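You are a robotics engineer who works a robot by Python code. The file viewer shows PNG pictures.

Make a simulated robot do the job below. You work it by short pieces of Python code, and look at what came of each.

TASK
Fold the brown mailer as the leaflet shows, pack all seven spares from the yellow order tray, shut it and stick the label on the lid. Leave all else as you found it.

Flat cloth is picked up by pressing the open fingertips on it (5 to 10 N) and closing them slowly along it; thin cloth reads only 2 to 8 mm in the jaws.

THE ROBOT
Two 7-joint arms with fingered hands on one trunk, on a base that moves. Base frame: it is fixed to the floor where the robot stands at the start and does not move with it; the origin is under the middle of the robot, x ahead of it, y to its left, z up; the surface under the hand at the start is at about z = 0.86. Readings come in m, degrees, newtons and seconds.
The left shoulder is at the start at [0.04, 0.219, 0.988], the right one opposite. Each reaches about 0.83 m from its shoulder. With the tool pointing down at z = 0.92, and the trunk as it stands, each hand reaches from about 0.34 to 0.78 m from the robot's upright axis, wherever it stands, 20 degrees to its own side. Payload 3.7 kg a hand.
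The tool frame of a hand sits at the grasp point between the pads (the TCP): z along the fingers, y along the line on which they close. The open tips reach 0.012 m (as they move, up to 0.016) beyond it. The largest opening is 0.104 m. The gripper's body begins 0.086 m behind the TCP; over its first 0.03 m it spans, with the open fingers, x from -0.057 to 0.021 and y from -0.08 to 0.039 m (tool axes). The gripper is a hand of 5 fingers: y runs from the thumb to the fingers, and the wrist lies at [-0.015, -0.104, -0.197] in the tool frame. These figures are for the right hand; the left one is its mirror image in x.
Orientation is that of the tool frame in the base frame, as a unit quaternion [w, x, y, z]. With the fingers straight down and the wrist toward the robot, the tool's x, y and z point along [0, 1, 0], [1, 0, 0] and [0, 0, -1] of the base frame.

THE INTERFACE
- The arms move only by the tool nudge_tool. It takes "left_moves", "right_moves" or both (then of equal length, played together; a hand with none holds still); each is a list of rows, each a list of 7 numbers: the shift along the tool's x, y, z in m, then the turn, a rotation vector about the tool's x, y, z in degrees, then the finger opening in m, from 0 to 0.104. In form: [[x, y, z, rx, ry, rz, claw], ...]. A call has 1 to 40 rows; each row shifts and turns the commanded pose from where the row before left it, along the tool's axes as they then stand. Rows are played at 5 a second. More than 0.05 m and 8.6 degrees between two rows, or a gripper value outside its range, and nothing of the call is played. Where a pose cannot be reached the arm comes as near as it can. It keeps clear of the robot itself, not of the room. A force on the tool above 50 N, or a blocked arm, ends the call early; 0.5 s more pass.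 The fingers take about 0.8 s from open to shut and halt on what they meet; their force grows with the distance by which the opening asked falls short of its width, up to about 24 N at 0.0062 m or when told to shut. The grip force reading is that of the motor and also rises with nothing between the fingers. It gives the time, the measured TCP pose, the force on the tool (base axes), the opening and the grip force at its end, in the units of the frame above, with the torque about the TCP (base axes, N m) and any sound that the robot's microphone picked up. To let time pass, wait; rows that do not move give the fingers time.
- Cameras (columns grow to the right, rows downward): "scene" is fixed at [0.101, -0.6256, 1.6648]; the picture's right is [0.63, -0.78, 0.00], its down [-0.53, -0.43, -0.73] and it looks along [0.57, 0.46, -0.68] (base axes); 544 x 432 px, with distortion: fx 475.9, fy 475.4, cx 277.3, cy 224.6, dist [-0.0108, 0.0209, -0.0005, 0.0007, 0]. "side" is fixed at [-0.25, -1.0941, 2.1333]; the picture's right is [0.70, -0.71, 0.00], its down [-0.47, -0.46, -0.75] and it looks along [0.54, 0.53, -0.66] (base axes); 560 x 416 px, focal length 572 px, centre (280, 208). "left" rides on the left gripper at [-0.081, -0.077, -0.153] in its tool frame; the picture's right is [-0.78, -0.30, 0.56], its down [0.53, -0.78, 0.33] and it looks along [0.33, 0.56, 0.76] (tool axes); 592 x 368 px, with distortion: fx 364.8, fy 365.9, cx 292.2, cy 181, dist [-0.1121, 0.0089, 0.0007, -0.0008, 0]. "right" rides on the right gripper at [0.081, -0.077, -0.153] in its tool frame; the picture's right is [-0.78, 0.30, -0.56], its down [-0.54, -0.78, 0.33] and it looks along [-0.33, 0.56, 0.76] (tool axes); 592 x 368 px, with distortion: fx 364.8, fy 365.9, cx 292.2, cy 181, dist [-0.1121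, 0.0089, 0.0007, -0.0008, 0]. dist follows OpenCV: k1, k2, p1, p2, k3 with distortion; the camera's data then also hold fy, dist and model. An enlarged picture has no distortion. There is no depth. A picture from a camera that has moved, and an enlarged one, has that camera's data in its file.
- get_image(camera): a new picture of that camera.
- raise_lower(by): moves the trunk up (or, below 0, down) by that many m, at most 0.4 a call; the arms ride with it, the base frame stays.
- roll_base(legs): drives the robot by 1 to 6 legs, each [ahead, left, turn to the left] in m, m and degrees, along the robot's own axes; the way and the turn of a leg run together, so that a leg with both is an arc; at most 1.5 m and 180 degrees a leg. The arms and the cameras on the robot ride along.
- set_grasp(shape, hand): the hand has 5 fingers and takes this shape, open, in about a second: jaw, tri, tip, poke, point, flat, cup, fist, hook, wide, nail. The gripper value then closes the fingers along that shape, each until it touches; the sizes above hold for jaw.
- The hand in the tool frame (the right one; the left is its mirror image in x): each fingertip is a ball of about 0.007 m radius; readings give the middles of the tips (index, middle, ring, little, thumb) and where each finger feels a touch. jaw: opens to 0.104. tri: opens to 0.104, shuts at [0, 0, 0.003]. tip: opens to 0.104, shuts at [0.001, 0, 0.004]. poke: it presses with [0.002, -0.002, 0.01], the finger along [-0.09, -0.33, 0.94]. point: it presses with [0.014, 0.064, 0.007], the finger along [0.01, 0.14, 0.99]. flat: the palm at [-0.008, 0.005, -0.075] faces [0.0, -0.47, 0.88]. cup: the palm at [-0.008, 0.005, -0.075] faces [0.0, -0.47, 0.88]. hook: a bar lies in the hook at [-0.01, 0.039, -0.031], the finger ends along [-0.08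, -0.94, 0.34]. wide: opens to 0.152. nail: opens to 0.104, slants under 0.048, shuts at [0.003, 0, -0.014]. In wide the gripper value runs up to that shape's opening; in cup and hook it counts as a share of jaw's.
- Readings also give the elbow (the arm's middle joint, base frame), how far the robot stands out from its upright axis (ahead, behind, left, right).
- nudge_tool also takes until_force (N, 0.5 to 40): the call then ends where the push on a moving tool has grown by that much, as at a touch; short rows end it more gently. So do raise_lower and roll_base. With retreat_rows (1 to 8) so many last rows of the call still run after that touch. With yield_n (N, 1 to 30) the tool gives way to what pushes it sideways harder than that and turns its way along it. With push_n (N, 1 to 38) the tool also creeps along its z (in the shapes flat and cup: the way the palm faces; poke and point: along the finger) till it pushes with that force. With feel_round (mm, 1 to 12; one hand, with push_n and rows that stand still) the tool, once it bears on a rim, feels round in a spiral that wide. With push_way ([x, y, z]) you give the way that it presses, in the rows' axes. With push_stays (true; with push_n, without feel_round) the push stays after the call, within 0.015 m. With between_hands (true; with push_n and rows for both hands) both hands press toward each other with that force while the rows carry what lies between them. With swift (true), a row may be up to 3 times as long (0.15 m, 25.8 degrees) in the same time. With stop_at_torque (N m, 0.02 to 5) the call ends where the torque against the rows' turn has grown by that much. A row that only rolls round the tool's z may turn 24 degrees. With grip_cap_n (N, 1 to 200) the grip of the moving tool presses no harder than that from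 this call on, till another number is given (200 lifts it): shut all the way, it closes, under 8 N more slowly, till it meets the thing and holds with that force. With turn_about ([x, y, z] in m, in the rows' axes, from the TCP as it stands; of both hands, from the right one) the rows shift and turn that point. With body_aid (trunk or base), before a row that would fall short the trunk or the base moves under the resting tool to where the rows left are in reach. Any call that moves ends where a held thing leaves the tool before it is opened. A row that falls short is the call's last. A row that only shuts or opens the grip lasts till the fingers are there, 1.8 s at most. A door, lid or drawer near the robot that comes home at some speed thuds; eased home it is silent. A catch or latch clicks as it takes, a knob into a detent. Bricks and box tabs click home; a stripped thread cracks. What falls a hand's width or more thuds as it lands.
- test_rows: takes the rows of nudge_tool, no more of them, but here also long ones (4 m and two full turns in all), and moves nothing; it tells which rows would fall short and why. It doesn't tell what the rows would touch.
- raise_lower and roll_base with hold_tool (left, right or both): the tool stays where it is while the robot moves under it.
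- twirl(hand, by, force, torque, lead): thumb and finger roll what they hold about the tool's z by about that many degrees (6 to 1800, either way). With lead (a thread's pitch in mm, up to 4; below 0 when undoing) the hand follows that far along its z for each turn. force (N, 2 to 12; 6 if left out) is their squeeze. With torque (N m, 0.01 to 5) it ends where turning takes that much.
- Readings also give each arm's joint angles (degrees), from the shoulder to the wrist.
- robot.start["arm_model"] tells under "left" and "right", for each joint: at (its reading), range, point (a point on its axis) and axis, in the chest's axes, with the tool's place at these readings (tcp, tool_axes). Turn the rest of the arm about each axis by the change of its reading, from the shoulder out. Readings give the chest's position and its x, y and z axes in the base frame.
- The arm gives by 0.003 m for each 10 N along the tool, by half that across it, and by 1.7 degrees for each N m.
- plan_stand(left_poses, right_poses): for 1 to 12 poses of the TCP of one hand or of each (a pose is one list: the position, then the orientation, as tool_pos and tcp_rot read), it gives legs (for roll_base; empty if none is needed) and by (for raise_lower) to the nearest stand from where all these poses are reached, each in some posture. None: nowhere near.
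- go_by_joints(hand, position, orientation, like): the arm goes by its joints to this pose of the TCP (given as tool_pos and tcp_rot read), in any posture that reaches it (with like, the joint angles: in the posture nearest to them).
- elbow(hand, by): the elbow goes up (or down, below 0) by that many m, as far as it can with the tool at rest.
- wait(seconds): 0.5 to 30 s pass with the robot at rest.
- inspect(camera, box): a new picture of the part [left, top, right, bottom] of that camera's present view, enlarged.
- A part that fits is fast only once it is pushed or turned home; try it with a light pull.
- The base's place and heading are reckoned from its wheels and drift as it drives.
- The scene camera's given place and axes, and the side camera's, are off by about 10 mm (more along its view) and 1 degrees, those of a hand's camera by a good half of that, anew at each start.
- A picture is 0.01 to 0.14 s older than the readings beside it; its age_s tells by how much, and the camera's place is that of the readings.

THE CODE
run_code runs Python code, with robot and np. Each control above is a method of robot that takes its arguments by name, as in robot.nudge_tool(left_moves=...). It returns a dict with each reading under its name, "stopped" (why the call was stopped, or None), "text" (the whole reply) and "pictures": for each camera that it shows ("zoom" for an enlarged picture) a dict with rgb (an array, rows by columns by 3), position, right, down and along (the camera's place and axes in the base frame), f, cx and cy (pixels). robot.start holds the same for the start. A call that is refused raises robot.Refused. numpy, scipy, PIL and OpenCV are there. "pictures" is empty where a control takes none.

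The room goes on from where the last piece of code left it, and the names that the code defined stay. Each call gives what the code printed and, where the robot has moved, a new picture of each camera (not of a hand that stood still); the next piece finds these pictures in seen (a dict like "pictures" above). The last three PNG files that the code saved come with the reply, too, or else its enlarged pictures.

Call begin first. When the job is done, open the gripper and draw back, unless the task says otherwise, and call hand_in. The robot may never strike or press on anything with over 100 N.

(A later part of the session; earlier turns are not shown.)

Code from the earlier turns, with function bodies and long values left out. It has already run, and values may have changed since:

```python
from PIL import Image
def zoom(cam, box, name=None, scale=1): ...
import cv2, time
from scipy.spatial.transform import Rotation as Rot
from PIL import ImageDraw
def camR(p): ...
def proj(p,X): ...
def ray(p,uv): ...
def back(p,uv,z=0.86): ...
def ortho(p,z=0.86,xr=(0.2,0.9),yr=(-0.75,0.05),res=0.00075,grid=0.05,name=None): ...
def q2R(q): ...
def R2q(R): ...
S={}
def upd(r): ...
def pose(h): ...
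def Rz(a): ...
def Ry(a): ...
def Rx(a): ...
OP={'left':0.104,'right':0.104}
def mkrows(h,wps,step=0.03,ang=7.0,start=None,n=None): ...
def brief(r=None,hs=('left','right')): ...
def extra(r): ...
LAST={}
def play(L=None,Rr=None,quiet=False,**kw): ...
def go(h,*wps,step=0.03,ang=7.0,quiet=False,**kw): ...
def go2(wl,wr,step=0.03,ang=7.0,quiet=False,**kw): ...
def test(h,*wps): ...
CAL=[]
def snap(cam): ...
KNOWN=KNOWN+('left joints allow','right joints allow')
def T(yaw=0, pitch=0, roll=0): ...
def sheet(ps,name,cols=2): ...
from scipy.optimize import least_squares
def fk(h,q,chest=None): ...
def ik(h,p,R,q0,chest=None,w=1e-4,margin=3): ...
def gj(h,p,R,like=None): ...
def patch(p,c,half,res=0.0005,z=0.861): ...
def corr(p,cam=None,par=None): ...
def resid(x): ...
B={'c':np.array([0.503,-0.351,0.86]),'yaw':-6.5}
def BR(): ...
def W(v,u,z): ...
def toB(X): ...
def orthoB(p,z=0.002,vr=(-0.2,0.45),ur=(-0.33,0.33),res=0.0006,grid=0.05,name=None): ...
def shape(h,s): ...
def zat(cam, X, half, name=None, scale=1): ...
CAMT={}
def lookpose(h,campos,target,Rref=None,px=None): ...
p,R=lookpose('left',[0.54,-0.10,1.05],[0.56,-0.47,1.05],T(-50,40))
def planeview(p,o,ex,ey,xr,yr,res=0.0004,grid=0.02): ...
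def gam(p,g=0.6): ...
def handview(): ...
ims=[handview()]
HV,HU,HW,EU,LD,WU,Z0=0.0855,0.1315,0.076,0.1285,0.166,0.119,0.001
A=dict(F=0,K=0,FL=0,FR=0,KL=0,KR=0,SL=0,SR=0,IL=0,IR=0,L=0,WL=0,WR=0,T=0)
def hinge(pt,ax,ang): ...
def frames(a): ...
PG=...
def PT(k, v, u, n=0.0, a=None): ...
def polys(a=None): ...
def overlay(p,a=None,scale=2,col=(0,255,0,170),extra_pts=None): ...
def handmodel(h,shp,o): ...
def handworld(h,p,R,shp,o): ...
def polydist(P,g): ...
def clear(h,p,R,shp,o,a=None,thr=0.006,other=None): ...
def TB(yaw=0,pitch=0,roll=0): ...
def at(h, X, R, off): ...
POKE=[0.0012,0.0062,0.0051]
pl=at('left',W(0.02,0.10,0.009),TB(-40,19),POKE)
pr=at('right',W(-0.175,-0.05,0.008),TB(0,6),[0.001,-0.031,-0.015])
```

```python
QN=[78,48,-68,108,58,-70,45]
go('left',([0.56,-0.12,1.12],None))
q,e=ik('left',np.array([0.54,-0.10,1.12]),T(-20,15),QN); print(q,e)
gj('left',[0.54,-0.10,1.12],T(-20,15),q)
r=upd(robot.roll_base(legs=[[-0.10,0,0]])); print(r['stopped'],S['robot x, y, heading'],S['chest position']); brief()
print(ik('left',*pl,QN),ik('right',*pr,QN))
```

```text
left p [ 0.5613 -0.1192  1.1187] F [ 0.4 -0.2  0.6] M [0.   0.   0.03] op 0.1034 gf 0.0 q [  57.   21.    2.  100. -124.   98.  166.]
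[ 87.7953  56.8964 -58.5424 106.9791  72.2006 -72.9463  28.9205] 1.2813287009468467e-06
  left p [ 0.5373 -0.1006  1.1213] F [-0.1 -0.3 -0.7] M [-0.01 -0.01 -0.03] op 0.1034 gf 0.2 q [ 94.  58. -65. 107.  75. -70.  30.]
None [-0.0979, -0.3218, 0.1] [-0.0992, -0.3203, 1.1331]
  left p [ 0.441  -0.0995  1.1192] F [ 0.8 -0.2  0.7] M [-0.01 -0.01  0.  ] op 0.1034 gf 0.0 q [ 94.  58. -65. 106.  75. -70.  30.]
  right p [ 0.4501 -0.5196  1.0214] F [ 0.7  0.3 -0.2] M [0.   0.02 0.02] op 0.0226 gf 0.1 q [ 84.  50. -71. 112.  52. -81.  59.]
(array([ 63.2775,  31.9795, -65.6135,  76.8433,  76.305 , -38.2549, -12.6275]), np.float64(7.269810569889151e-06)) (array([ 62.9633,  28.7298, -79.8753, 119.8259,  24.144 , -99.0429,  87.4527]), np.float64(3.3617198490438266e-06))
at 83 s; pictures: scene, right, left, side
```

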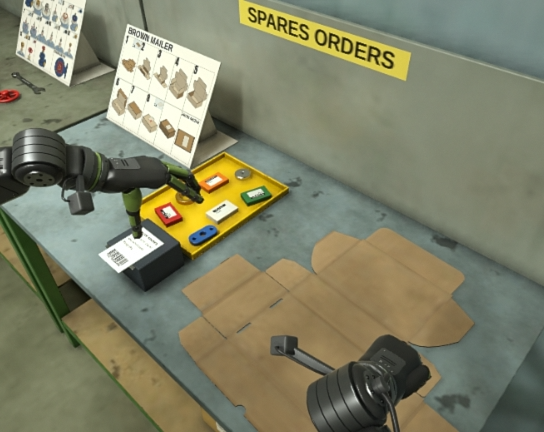

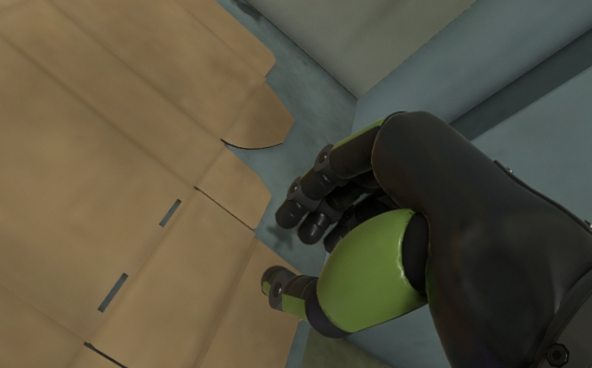

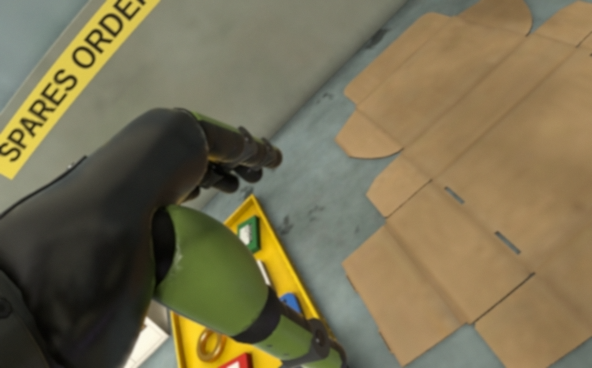

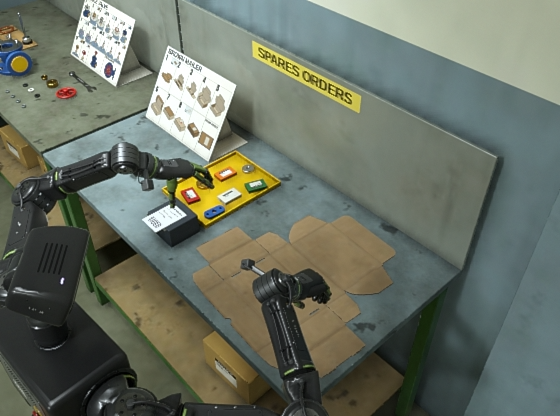

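```python
sheet([overlay(corr(seen['left'],'left')),overlay(corr(seen['right'],'right'))],'a.png',cols=1)
shape('left','poke'); shape('right','nail')
pl=at('left',W(0.02,0.10,0.030),TB(-40,19),POKE)
go2([(pl[0]+[0,0,0.08],pl[1]),pl],[(W(-0.12,-0.12,0.10),TB(0,6),0.045)])
r=go('left',(pl[0]-[0,0,0.03],None),step=0.003,until_force=3)
print(r['text'])
def tips(h):
    p,R=pose(h); return np.array(S[h+'_fingertips'])@R.T+p
print(toB(tips('left')[0]))
```

```text
left poke 0.0 [[-0.0022, 0.0038, 0.0037], [0.009, -0.0039, -0.0455], [0.0246, -0.0077, -0.0501], [0.0392, -0.009, -0.0539], [-0.0106, 0.0005, -0.0393]]
right nail 0.0939 [[0.0012, 0.0542, 0.0039], [-0.009, -0.0034, -0.0437], [-0.0245, -0.0074, -0.052], [-0.0359, -0.0083, -0.0569], [-0.0001, -0.0584, 0.0026]]
  left p [ 0.5318 -0.2467  0.8929] F [ 0.1 -0.2  0.1] M [-0.02  0.   -0.02] op 0.0 gf 0.0 q [ 68.  34. -71.  79.  79. -37. -10.]
  right p [ 0.3683 -0.4555  0.96  ] F [0.6 0.1 0.3] M [-0.01 -0.01  0.  ] op 0.0447 gf 0.0 q [ 79.  42. -75. 126.  44. -98.  82.]
   > left_touch: [[-0.0039, 0.0018, 0.0102], -, -, -, -]
   > stopped in row 11 (left hand): the force on the tool changed by as much as was asked; the commanded pose now lies on the row's line, as far along as the tool got
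STOPPED stopped in row 11 (left hand): the force on the tool changed by as much as was asked; the commanded pose now lies on the row's line, as far along as the tool got
  left p [ 0.5312 -0.2482  0.872 ] F [0.6 0.9 1.1] M [-0.01 -0.04 -0.02] op 0.0 gf 0.0 q [ 67.  34. -72.  77.  80. -35. -11.]
clock: 91.3
left_tool_pos: [0.5312, -0.2482, 0.872]
left_tcp_rot: [0.152, 0.917, 0.363, 0.06]
left_contact_force: [0.6, 0.9, 1.1]
left_moment: [-0.01, -0.04, -0.02]
left_opening: 0.0
left_finger_force: 0.0
left_shape: poke
left_fingertips: [[-0.0025, 0.0011, 0.0028], [0.009, -0.0037, -0.0474], [0.0243, -0.0069, -0.0551], [0.0368, -0.0079, -0.0614], [-0.0061, -0.0027, -0.0409]]
left_touch: [[-0.0039, 0.0018, 0.0102], -, -, -, -]
left_joint angles: [67.1, 33.7, -72.4, 77.4, 79.5, -34.6, -10.8]
left_elbow: [0.1933, 0.0586, 1.0335]
right_tool_pos: [0.3682, -0.4556, 0.9599]
right_tcp_rot: [0.04, 0.75, 0.66, 0.035]
right_contact_force: [0.3, 0.0, 0.7]
right_moment: [0.0, -0.02, 0.01]
right_opening: 0.0447
right_finger_force: 0.0
right_shape: nail
right_fingertips: [[0.001, 0.0282, -0.0143], [-0.0095, -0.0035, -0.047], [-0.0248, -0.0071, -0.055], [-0.0375, -0.0079, -0.062], [0.001, -0.0301, -0.0148]]
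right_joint angles: [78.9, 41.8, -74.8, 125.8, 44.2, -98.0, 82.2]
right_elbow: [0.1847, -0.7379, 1.0886]
left joints allow a turn about the tool's z of: [60.0, 0.0]
trunk travel left (down, up): [-0.372, 0.1]
robot x, y, heading: [-0.0977, -0.3218, 0.1]
stands out: [0.678, 0.361, 0.455, 0.485]
chest position: [-0.0978, -0.3227, 1.1343]
chest axes: [[1.0, -0.0009, -0.0024], [0.0009, 1.0, 0.0001], [0.0024, -0.0001, 1.0]]
stopped in row 11 (left hand): the force on the tool changed by as much as was asked; the commanded pose now lies on the row's line, as far along as the tool got
[0.0147 0.1021 0.0097]
at 91 s; pictures: scene, right, left, side, a.png
```

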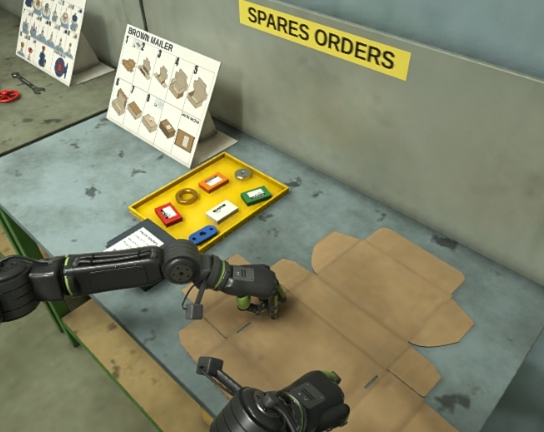

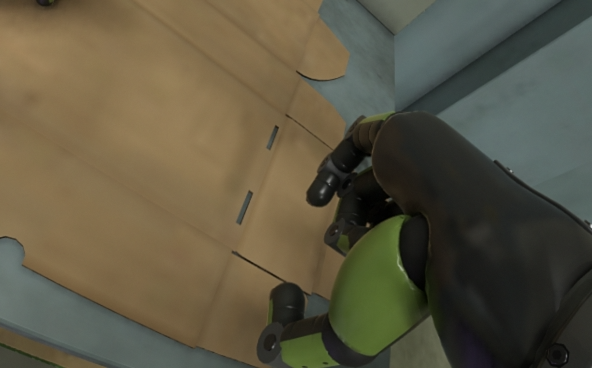

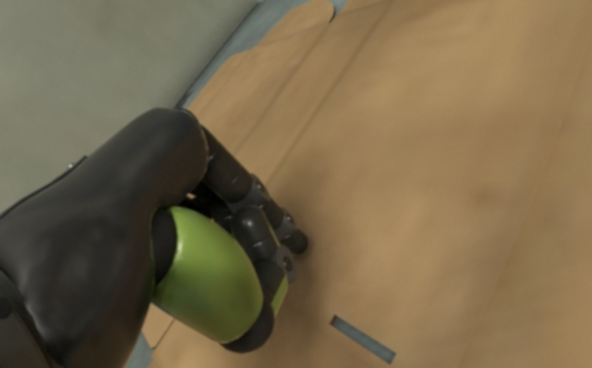

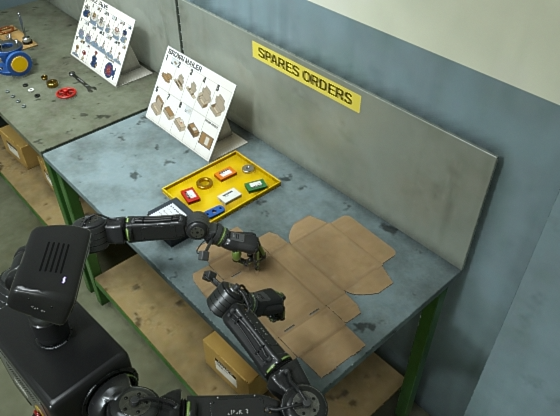

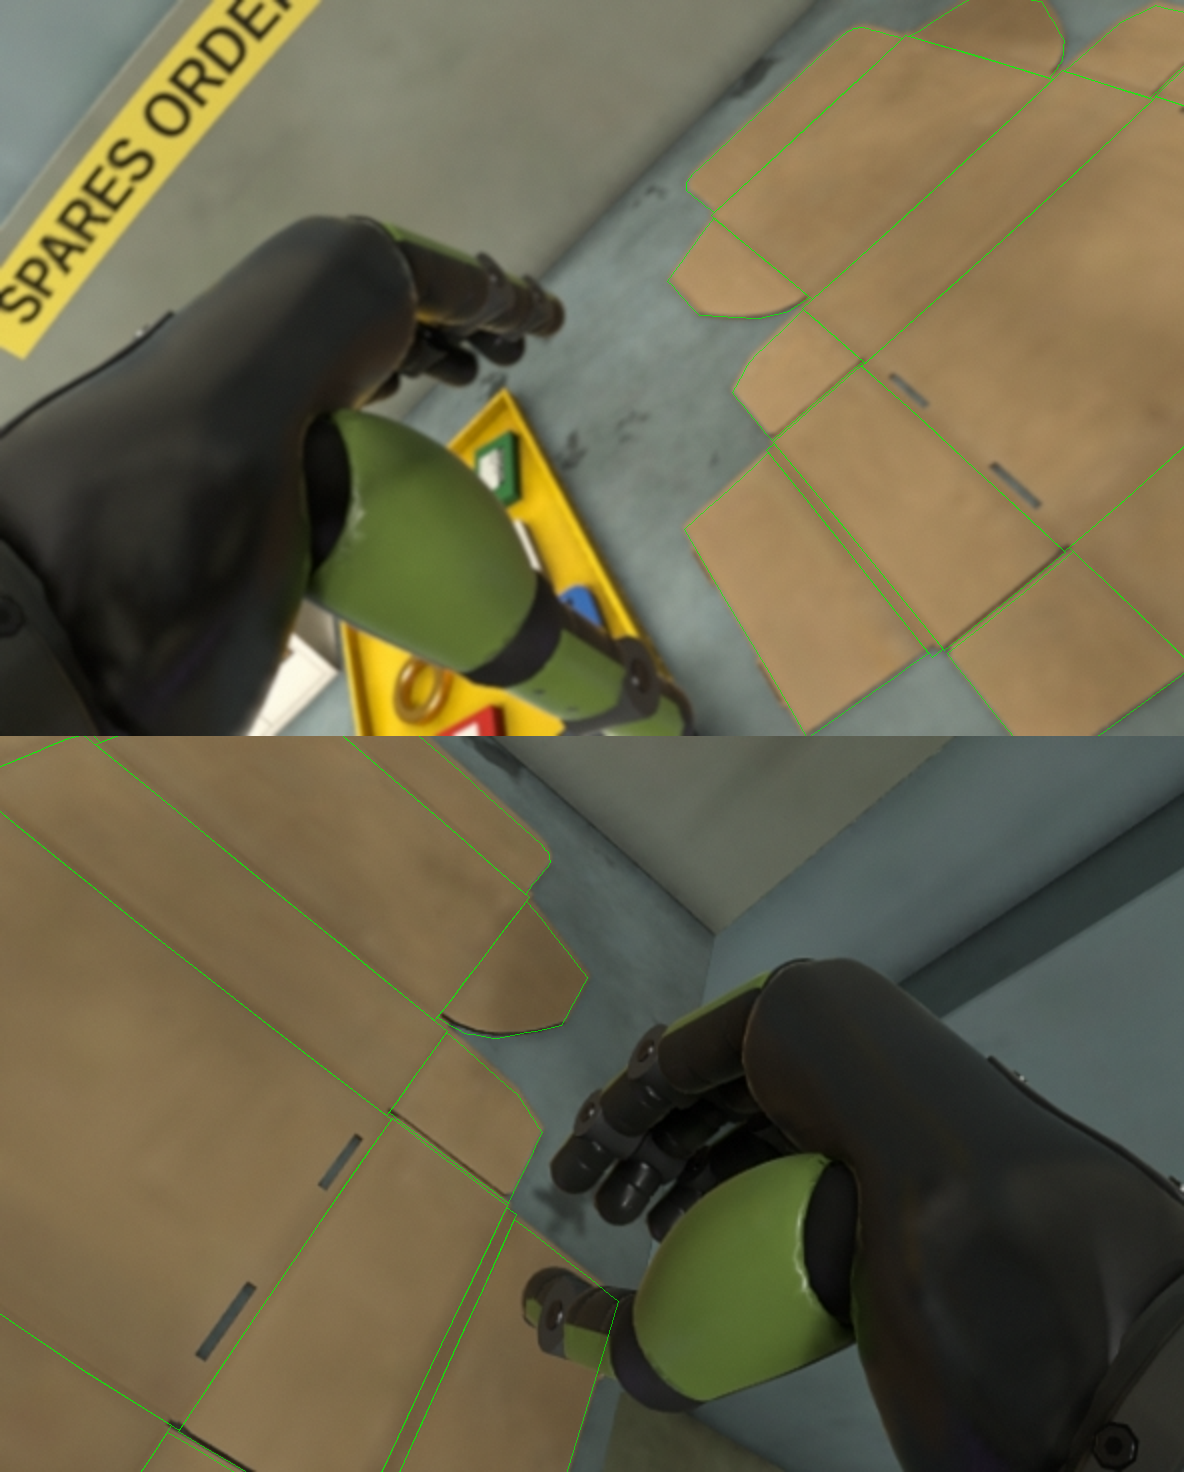

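```python
Z=lambda h,n=3:[[0,0,0,0,0,0,OP[h]]]*n
def hold(h,N=10,**kw):
    return play(Z(h,5) if h=='left' else None, Z(h,5) if h=='right' else None,push_n=N,push_stays=True,**kw)
def rel(h,d,n=1,o=None,**kw):
    # shift by d given in box axes (v,u,z)
    R=pose(h)[1]; s=R.T@BR()@np.array(d,float)/n; o=OP[h] if o is None else o
    rows=[[float(s[0]),float(s[1]),float(s[2]),0,0,0,o]]*n
    return play(rows if h=='left' else None, rows if h=='right' else None,**kw)
hold('left',10)
THN=[0.001,-0.030,-0.0148]
pr=at('right',W(-0.178,-0.05,0.022),TB(0,6),THN)
go('right',pr)
r=rel('right',[0,0,-0.02],10,until_force=2)
print([toB(t) for t in tips('right')[[0,4]]])
z=zat('right',tips('right')[4],0.03,'a.png',2)
```

```text
> left_touch: [[-0.006, 0.0029, 0.0099], -, -, -, -]
  left p [ 0.5331 -0.2495  0.8722] F [-0.7 -0.6  8.4] M [-0.05 -0.03  0.02] op 0.0 gf 0.0 q [ 67.  34. -72.  77.  80. -34. -12.]
   > left_touch: [[-0.0051, 0.0037, 0.0112], -, -, -, -]
  right p [ 0.3521 -0.3843  0.8731] F [ 0.2 -0.7 -0.1] M [0.02 0.01 0.03] op 0.0448 gf 0.0 q [ 70.  29. -85. 121.  29. -99.  92.]
   > left_touch: [[-0.0043, 0.0045, 0.0112], -, -, -, -]
   > stopped in row 9 (right hand): the force on the tool changed by as much as was asked; the commanded pose now lies on the row's line, as far along as the tool got
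STOPPED stopped in row 9 (right hand): the force on the tool changed by as much as was asked; the commanded pose now lies on the row's line, as far along as the tool got
  right p [ 0.3528 -0.3837  0.8569] F [-0.6  0.4  0.5] M [ 0.    0.04 -0.03] op 0.0448 gf 0.0 q [ 68.  29. -86. 120.  27. -98.  92.]
[array([-0.119 , -0.0504,  0.0141]), array([-0.177 , -0.0502,  0.0084])]
at 96 s; pictures: scene, right, side, a.png
```

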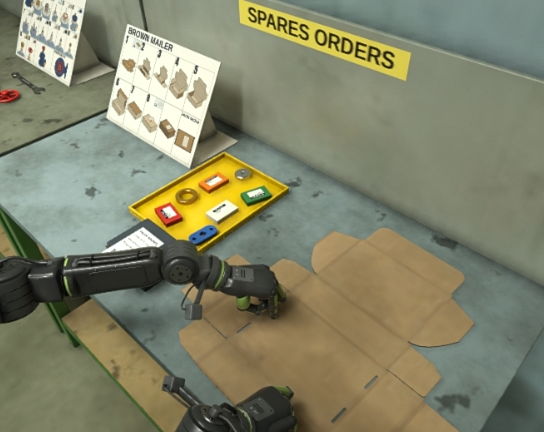

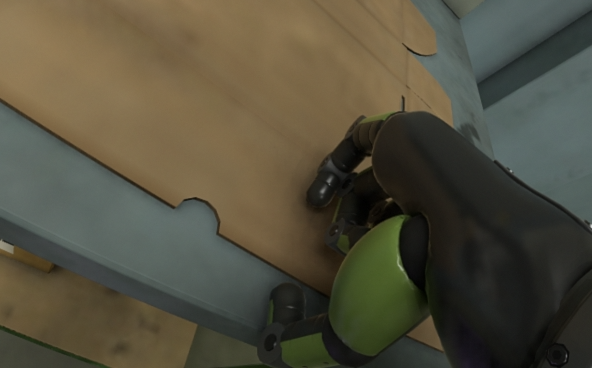

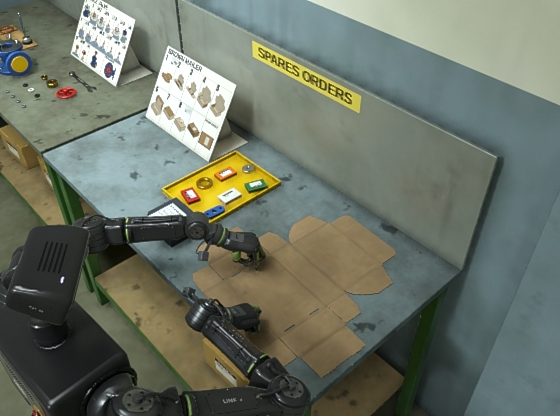

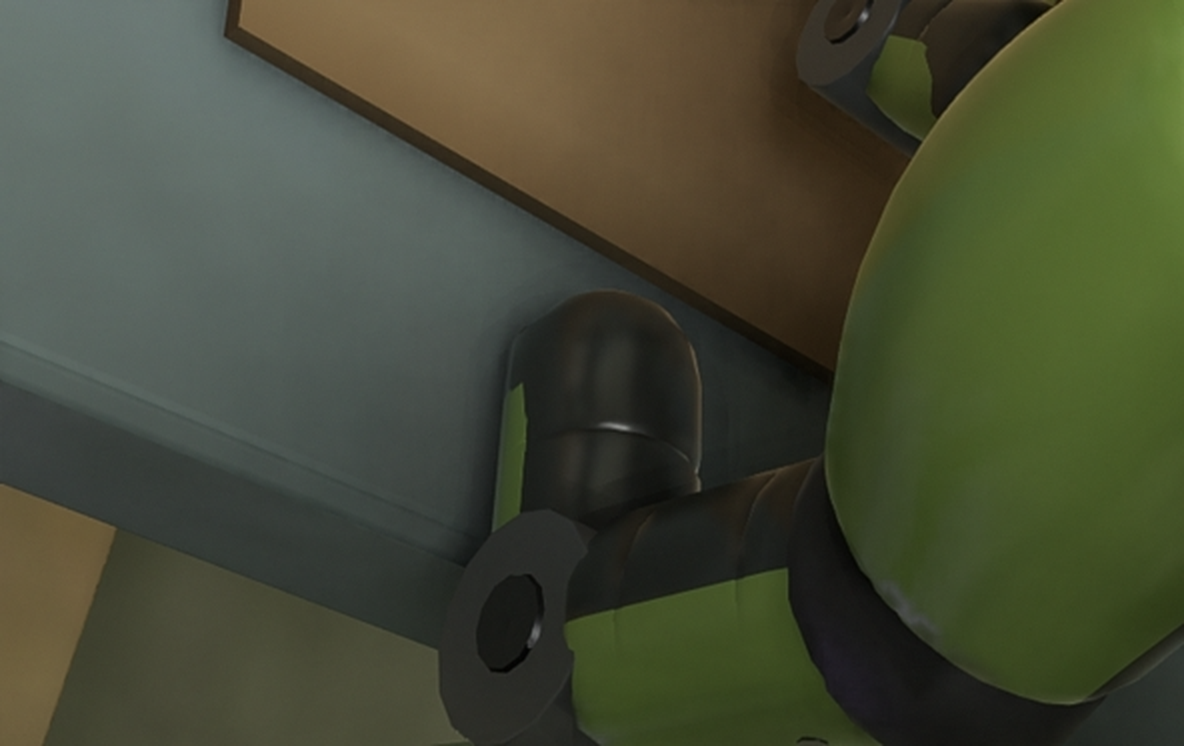

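```python
def extra(r):
    for l in r['text'].split('\n'):
        if not l.startswith(KNOWN) and not l.startswith('stopped in row'): print('   >',l)
def st(h):
    t=tips(h); print(' ',h,'idx',toB(t[0]),'th',toB(t[4]),'F',(BR().T@np.array(S[h+'_contact_force'])).round(1),'op',S[h+'_opening'],S.get(h+'_touch') if h+'_touch' in LAST['r'] else '')
for i in range(5):
    rel('right',[0.003,0,0],3,push_n=2.5,push_way=[float(x) for x in pose('right')[1].T@[0,0,-1]],quiet=True); st('right')
z=zat('right',tips('right')[4],0.03,'a.png',2)
```

```text
right idx [-0.1163 -0.049   0.013 ] th [-0.1743 -0.0488  0.0074] F [-1.6 -1.4  4.1] op 0.0448 [None, None, None, None, [-0.0033, -0.0332, -0.0076]]
  right idx [-0.1132 -0.0501  0.0133] th [-0.1712 -0.0498  0.0078] F [-0.5  0.2  2.5] op 0.0446 [None, None, None, None, [-0.0017, -0.0324, -0.0065]]
  right idx [-0.1096 -0.0504  0.0127] th [-0.1677 -0.0502  0.0072] F [-0.2  0.8  2.1] op 0.0447 [None, None, None, None, [-0.0026, -0.0327, -0.0076]]
  right idx [-0.1077 -0.0501  0.0137] th [-0.1663 -0.0499  0.0076] F [-3.4 -0.6  3.5] op 0.0468 [None, None, None, None, [-0.0021, -0.0292, -0.0069]]
  right idx [-0.1067 -0.0502  0.0134] th [-0.1643 -0.0504  0.0079] F [-4.6 -1.8  3.4] op 0.044 [None, None, None, None, [-0.0015, -0.0277, -0.007]]
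at 101 s; pictures: scene, right, side, a.png
```

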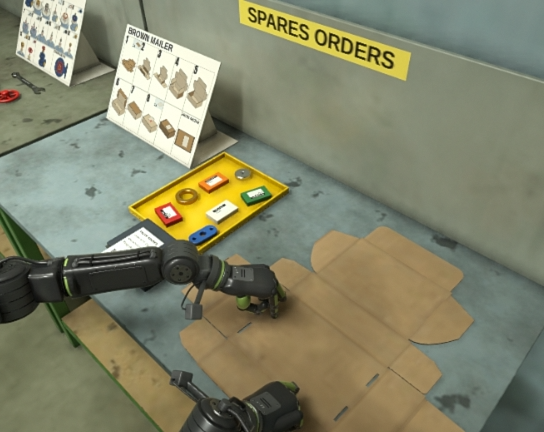

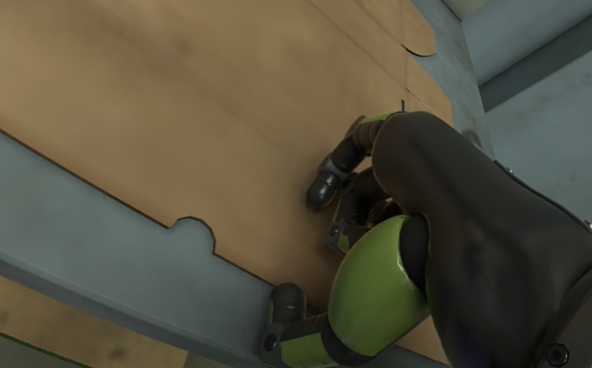

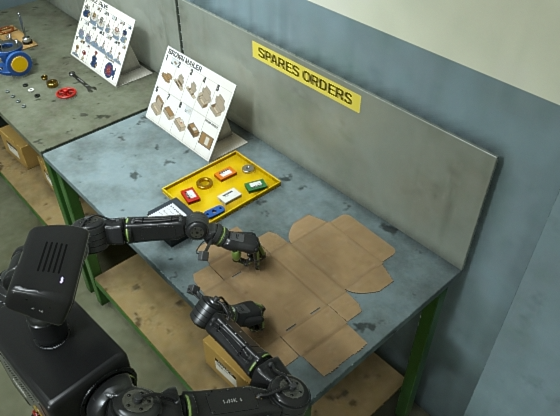

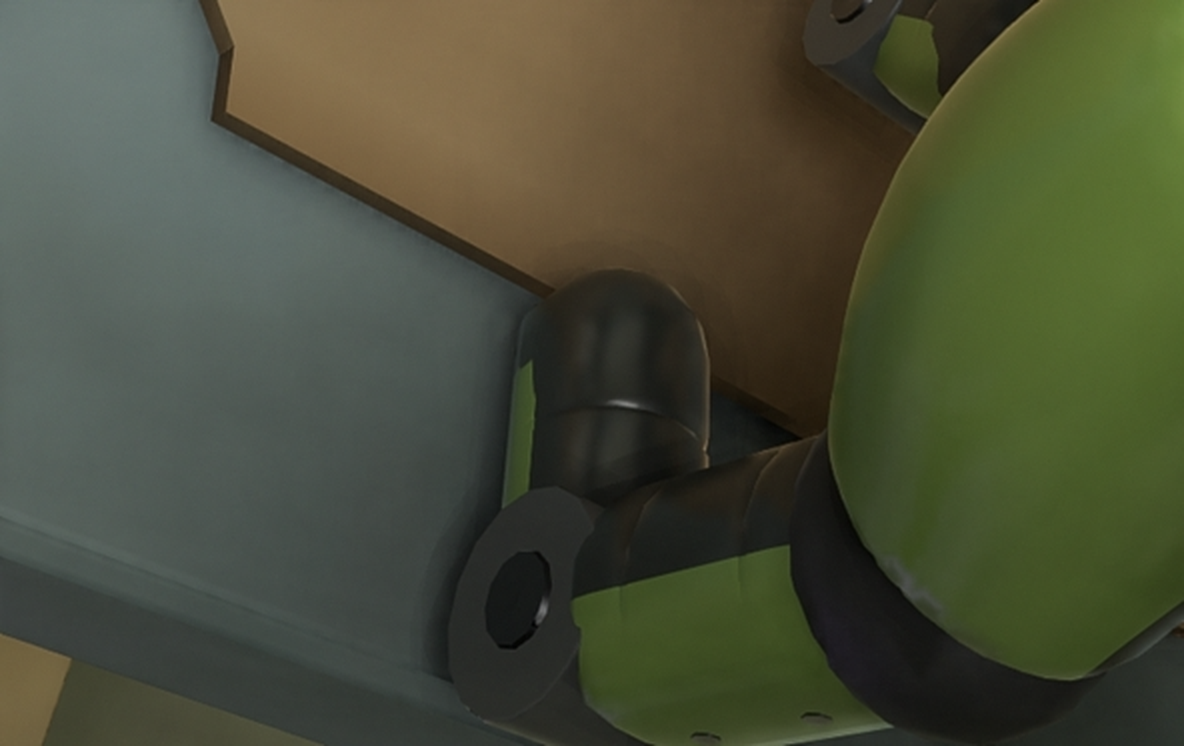

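```python
for i in range(3):
    rel('right',[0.0005,0,0.004],2,quiet=True); st('right')
z=zat('right',tips('right')[4],0.03,'a.png',2)
overlay(zat('scene',W(0,0,0),0.2)).save('b.png')
```

```text
right idx [-0.104  -0.0508  0.0155] th [-0.1623 -0.05    0.0092] F [-2.9 -0.7 -0.3] op 0.0436 [None, None, None, None, [-0.0018, -0.0256, -0.0056]]
  right idx [-0.103  -0.0506  0.0207] th [-0.1602 -0.0502  0.0158] F [-0.5  0.  -0.4] op 0.0444 
  right idx [-0.1011 -0.0504  0.0257] th [-0.159  -0.0498  0.0209] F [1.2 0.2 0.4] op 0.0445
at 105 s; pictures: scene, right, side, a.png, b.png
```

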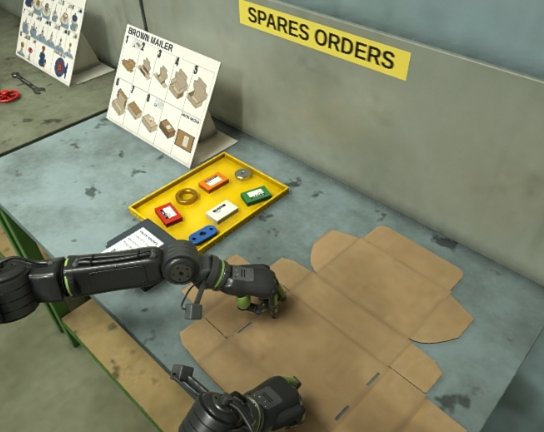

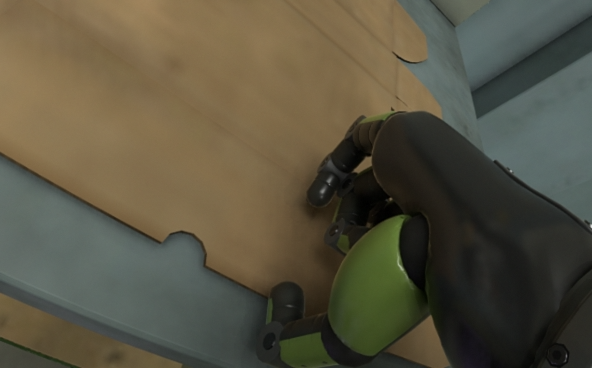

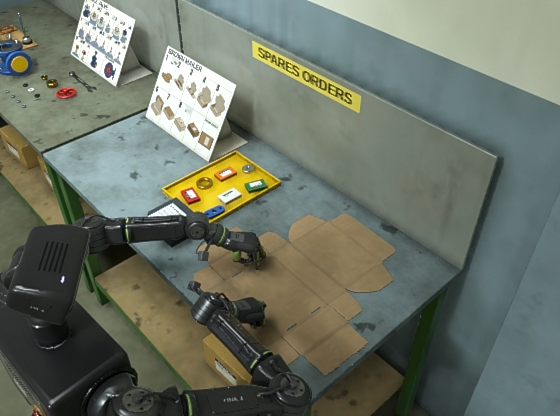

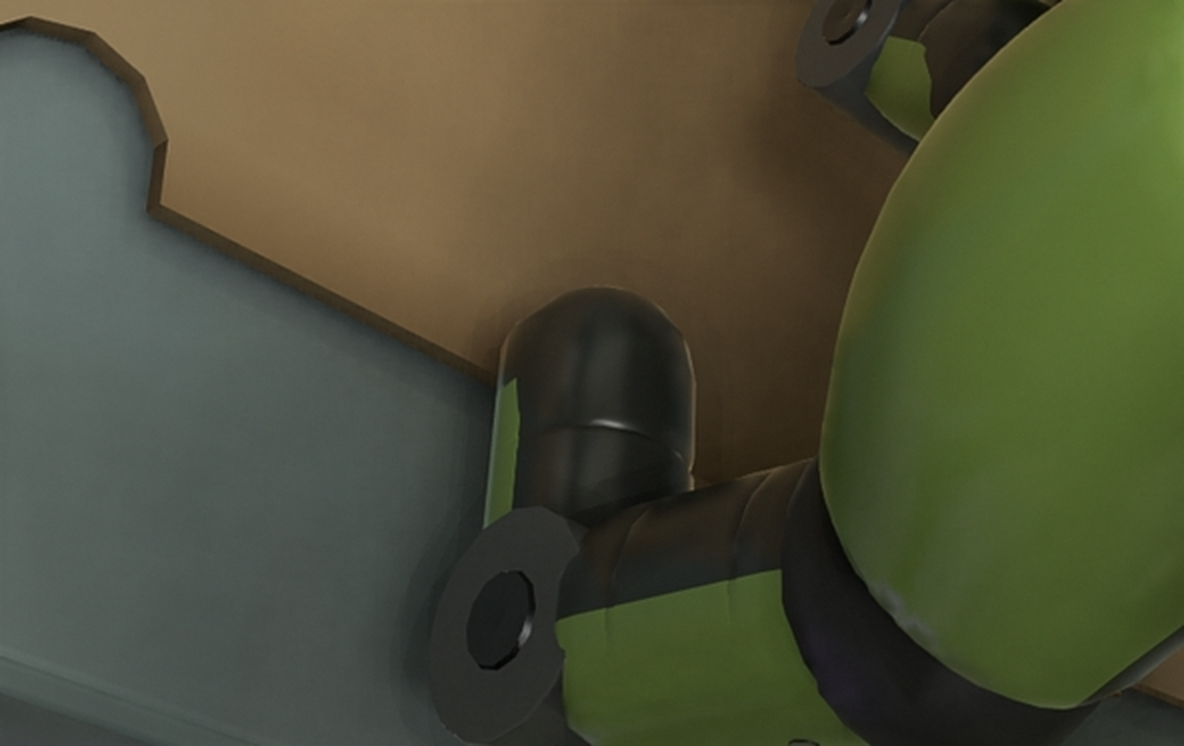

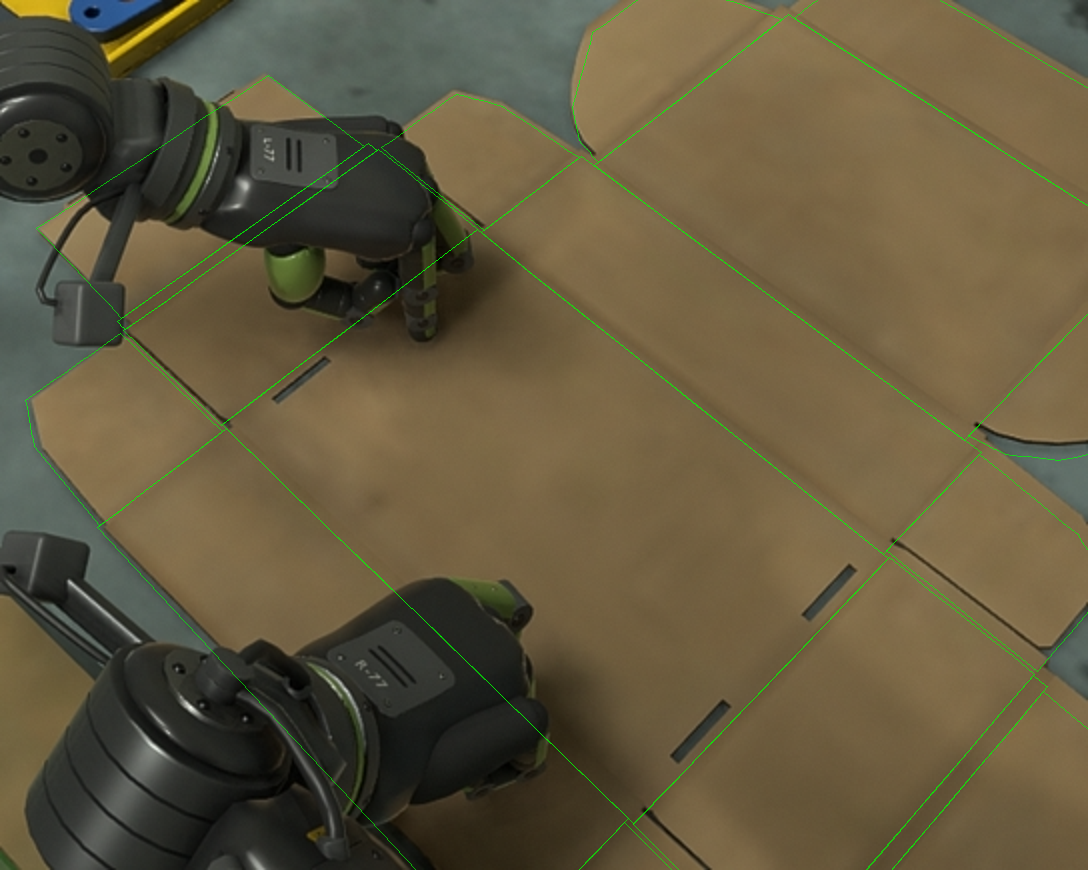

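```python
rel('right',[-0.01,-0.0,0.06],3,quiet=True); rel('left',[0,0,0.05],3,quiet=True)
def robotspheres():
    P=[];Rr=[]
    for h in('left','right'):
        p,R=pose(h); a,b,_=handworld(h,p,R,S[h+'_shape'] if S[h+'_shape'] in('nail','tip','jaw','tri','poke','point') else 'jaw',S[h+'_opening']); P+=list(a); Rr+=list(b+0.003)
        pts=fk(h,S[h+'_joint angles'])[2]
        for x,y,r in((pts[1],pts[3],0.07),(pts[3],pts[5],0.06)):
            for t in np.linspace(0,1,10): P.append(x+(y-x)*t); Rr.append(r)
    return np.array(P),np.array(Rr)
def grab(cams=('scene','side','left','right'),X=None,half=0.22):
    out=[]
    for c in cams:
        p=zat(c,W(0.05,0,0.04) if X is None else X,half) if c in('scene','side') else corr(snap(c))
        p['occ']=robotspheres(); out.append(p)
    return out
def edge_samples(a,sp=0.008):
    M=frames(a); Pp=[];Dd=[];Kk=[];Wt=[]
    for k,g in PG.items():
        g=np.array(g)
        for i in range(len(g)):
            x,y=g[i],g[(i+1)%len(g)]; L=np.linalg.norm(y-x); n=int(L/sp)
            for t in (np.arange(n)+.5)/max(n,1):
                q=x+(y-x)*t; Pp.append([q[0],q[1],Z0,1]); Dd.append([*(y-x)/L,0,0]); Kk.append(k)
    return np.array(Pp),np.array(Dd),np.array(Kk)
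ES=edge_samples(A)
def esworld(a,c,yaw):
    M=frames(a); P,D,K=ES; Pw=np.zeros((len(P),3)); Dw=Pw.copy()
    for k in M:
        m=K==k; Pw[m]=(P[m]@M[k].T)[:,:3]; Dw[m]=(D[m]@M[k].T)[:,:3]
    R=Rz(yaw); return Pw@R.T+c,Dw@R.T
def visible(p,Pw,a):
    o=p['position']; d=Pw-o; L=np.linalg.norm(d,axis=1); d=d/L[:,None]; vis=np.ones(len(Pw),bool)
    for k,g in polys(a).items():
        n=np.cross(g[1]-g[0],g[2]-g[1]); n/=np.linalg.norm(n); t=((g[0]-o)@n)/(d@n+1e-12); Q=o+d*t[:,None]; ins=(t>0)&(t<L-0.005)
        for i in range(len(g)): ins&=(np.cross(g[(i+1)%len(g)]-g[i],Q-g[i])@n)>0
        vis&=~ins
    C,r=p['occ']; keep=np.linalg.norm(C-o,axis=1)>0.065; C,r=C[keep],r[keep]
    t=(C-o)@d.T; d2=((C-o)**2).sum(1)[:,None]-t**2
    vis&=~((d2<r[:,None]**2)&(t>0)&(t<L[None])).any(0)
    Y=(Pw-o)@camR(p).T
    return vis&(Y[:,2]>0.03)&(np.hypot(Y[:,0],Y[:,1])<1.1*Y[:,2])
def fit(ps,keys=(),posefree=True,wins=(0.012,0.008,0.005,0.003,0.003),only=None,thr=3.0):
    from scipy.ndimage import map_coordinates
    keys=list(keys); G=[cv2.GaussianBlur(p['rgb'].astype(np.float32),(0,0),0.8) for p in ps]
    for win in wins:
        Pw,Dw=esworld(A,B['c'],B['yaw']); obs=[]
        for p,g in zip(ps,G):
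            vis=visible(p,Pw,A); uv=proj(p,Pw); H,Wd=g.shape[:2]
            if only is not None: vis&=np.isin(ES[2],only)
            vis&=(uv[:,0]>4)&(uv[:,0]<Wd-5)&(uv[:,1]>4)&(uv[:,1]<H-5); idx=np.where(vis)[0]
            if len(idx)==0: obs.append(None); continue
            tn=proj(p,Pw[idx]+0.002*Dw[idx])-uv[idx]; tn/=np.linalg.norm(tn,axis=1)[:,None]+1e-9; nn=np.c_[-tn[:,1],tn[:,0]]
            sc=p['f']/np.linalg.norm(Pw[idx]-p['position'],axis=1); s=np.linspace(-1,1,41)[None]*np.maximum(win*sc,2.0)[:,None]
            Q=uv[idx][:,None]+s[...,None]*nn[:,None]; gr=0
            for dt in(-2,0,2):
                Qa=Q+dt*tn[:,None]+0.8*nn[:,None]; Qb=Qa-1.6*nn[:,None]
                gr=gr+np.stack([map_coordinates(g[...,c],[Qa[...,1],Qa[...,0]],order=1,mode='nearest')-map_coordinates(g[...,c],[Qb[...,1],Qb[...,0]],order=1,mode='nearest') for c in range(3)],-1)/3
            gr=np.linalg.norm(gr,axis=-1); j=(gr*(1-0.3*np.linspace(-1,1,41)**2)).argmax(1); mx=gr[np.arange(len(idx)),j]; ok=(mx>thr*2)&(j>0)&(j<40)
            obs.append((idx[ok],Q[np.arange(len(idx)),j][ok],nn[ok],np.minimum(mx[ok]/20,1)/sc[ok]/0.001))
        x0=np.r_[B['c'][:2]*1000,B['yaw'],[A[k] for k in keys]]
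        def f(x):
            c=np.r_[x[:2]/1000,B['c'][2]]; Pw,_=esworld({**A,**dict(zip(keys,x[3:]))},c,x[2])
            o=[((proj(p,Pw[ob[0]])-ob[1])*ob[2]).sum(1)*ob[3] for p,ob in zip(ps,obs) if ob is not None and len(ob[0])]
            return np.concatenate(o+[(x[:3]-x0[:3])*(0.05 if posefree else 1000),(x[3:]-x0[3:])*0.05])
        s=least_squares(f,x0,loss='cauchy',f_scale=max(0.7,win*200)); x=s.x
        B['c']=np.r_[x[:2]/1000,B['c'][2]]; B['yaw']=float(x[2]); A.update({k:float(v) for k,v in zip(keys,x[3:])})
    print('fit c',B['c'][:2],'yaw %.1f'%B['yaw'],{k:round(A[k],1) for k in keys},'med',np.median(abs(s.fun)).round(2),'n',len(s.fun))
def show(ps,name='a.png',scale=1,ov=True): sheet([overlay(p,scale=scale) if ov else p for p in ps],name)
ps=grab(); fit(ps); show(ps)
```

```text
fit c [ 0.5094 -0.3515] yaw -5.9 {} med 0.47 n 1188
at 107 s; pictures: scene, right, left, side, a.png
```

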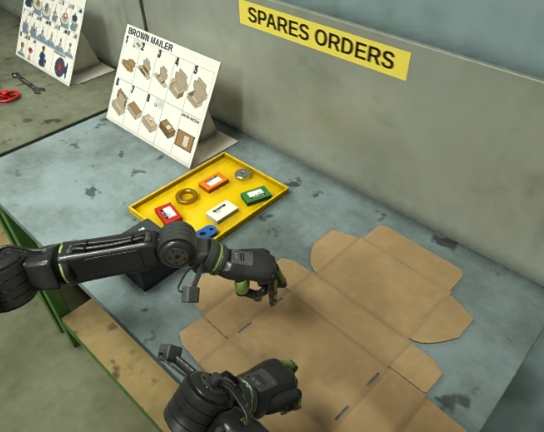

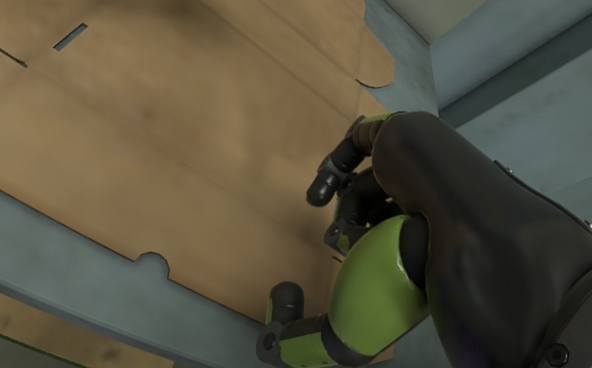

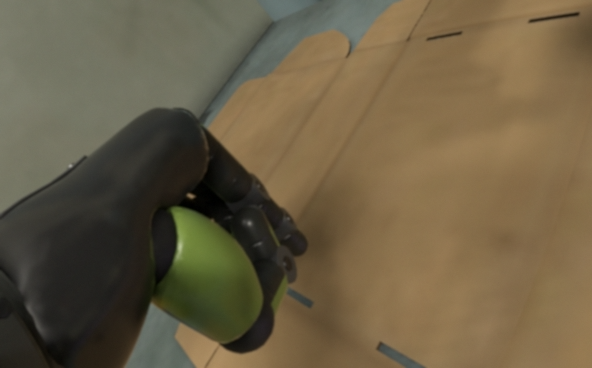

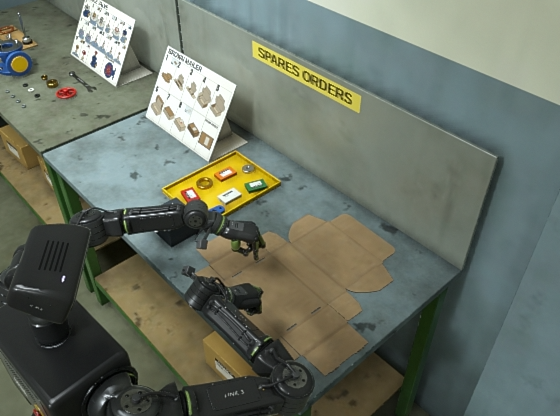

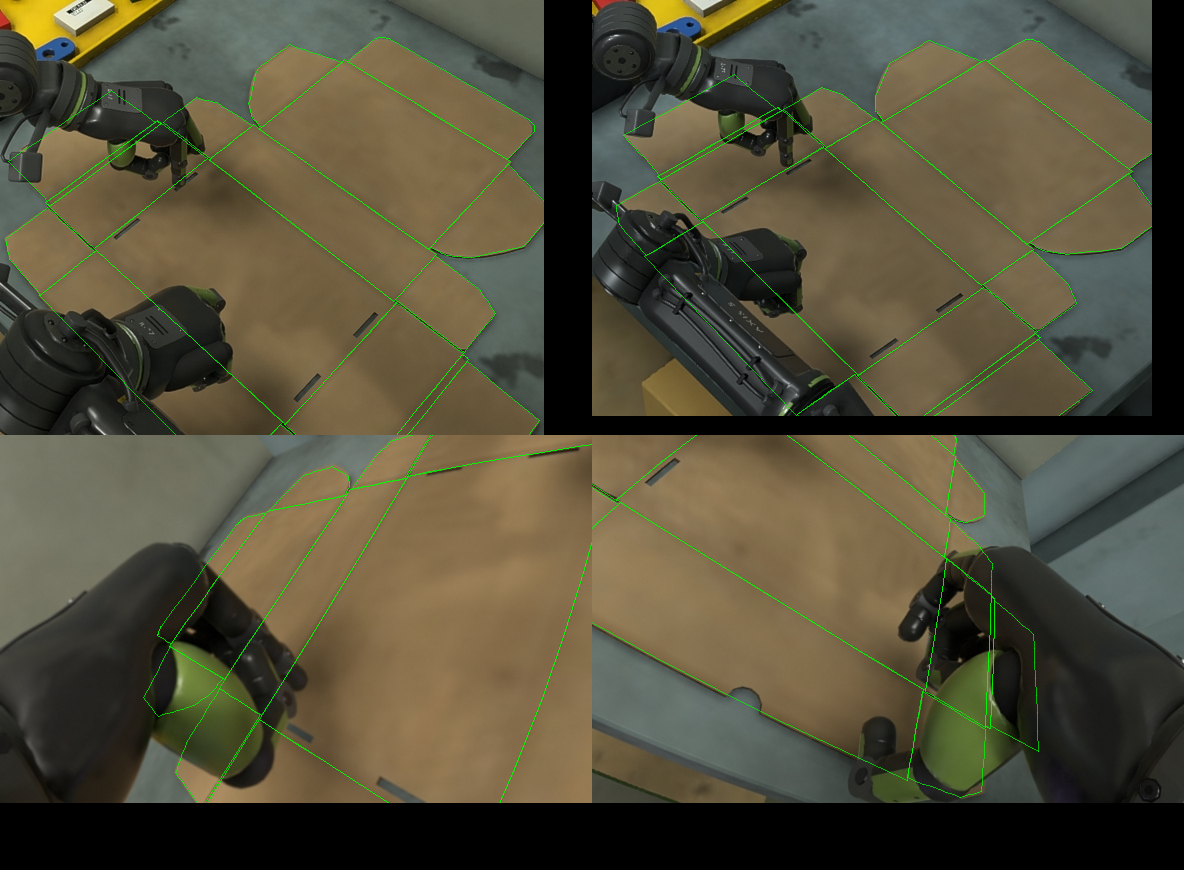

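```python
POKE=[0.002,0.003,0.004]
def vec(h,d): return [float(x) for x in pose(h)[1].T@BR()@np.array(d,float)]
def press(h,v,u,yaw,N=20,pitch=19,z=0.002,appr=0.05):
    p=at(h,W(v,u,z+0.007+0.012),TB(yaw,pitch),POKE)
    go(h,(p[0]+[0,0,appr],p[1]),p,quiet=True)
    r=rel(h,[0,0,-0.02],5,until_force=3,quiet=True)
    hold(h,N,quiet=True); st(h)
pl=at('left',W(0.03,0.055,0.009),TB(-50,19),POKE); pr=at('right',W(-0.172,-0.035,0.009),TB(0,2.5),THN)
print(clear('left',*pl,'poke',0,other=('right',*pr,'nail',0.045)))
press('left',0.03,0.055,-50,22,appr=0.03)
go('right',(pr[0]+[0,0,0.03],pr[1]),(pr[0]+[0,0,0.008],pr[1]),quiet=True)
rel('right',[0,0,-0.014],7,until_force=2,quiet=True); st('right')
for i in range(5):
    rel('right',[0.0025,0,0],3,push_n=5,push_way=vec('right',[0,0,-1]),quiet=True); st('right')
    if (BR().T@S['right_contact_force'])[0]<-9: break
st('left')
z=zat('right',tips('right')[4],0.03,'a.png',2)
```

```text
{'index-base': 0.0, 'index-table': 2.0, 'hands cam/cam': 77.0}
STOPPED stopped in row 4 (left hand): the force on the tool changed by as much as was asked; the commanded pose now lies on the row's line, as far along as the tool got
  left idx [0.0248 0.0597 0.0084] th [0.0121 0.0705 0.0493] F [-4.5  2.5 22.8] op 0.0 [[-0.0047, 0.0017, 0.0094], None, None, None, None]
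STOPPED stopped in row 7 (right hand): the force on the tool changed by as much as was asked; the commanded pose now lies on the row's line, as far along as the tool got
  right idx [-0.1126 -0.0353  0.0107] th [-0.1707 -0.0347  0.0092] F [ 0.   0.  -0.1] op 0.0444 [[0.005, 0.0256, -0.0058], None, None, None, None]
  right idx [-0.1108 -0.0336  0.0104] th [-0.1686 -0.0333  0.0083] F [-1.1 -0.9  4.6] op 0.044 [[0.0049, 0.0251, -0.0077], None, None, None, [-0.002, -0.0248, -0.0071]]
  right idx [-0.1087 -0.0346  0.0102] th [-0.1688 -0.0348  0.0075] F [-2.9 -0.5  5.1] op 0.0455 [[0.0055, 0.0273, -0.006], None, None, None, [-0.0008, -0.0262, -0.0076]]
  right idx [-0.1127 -0.0341  0.0106] th [-0.1685 -0.035   0.0068] F [-8.5  1.2  5.6] op 0.0429 [None, None, None, None, [-0.0011, -0.0261, -0.0065]]
  right idx [-0.1067 -0.034   0.0104] th [-0.1669 -0.0345  0.007 ] F [-11.6  -1.9   7.8] op 0.0465 [[0.0047, 0.0264, -0.0065], None, None, None, [-0.001, -0.0269, -0.0071]]
  left idx [0.0262 0.06   0.0085] th [0.0145 0.0706 0.0478] F [ 5.9  0.9 21.6] op 0.0 [[-0.0075, 0.0, 0.0097], None, None, None, None]
at 118 s; pictures: scene, right, left, side, a.png
```

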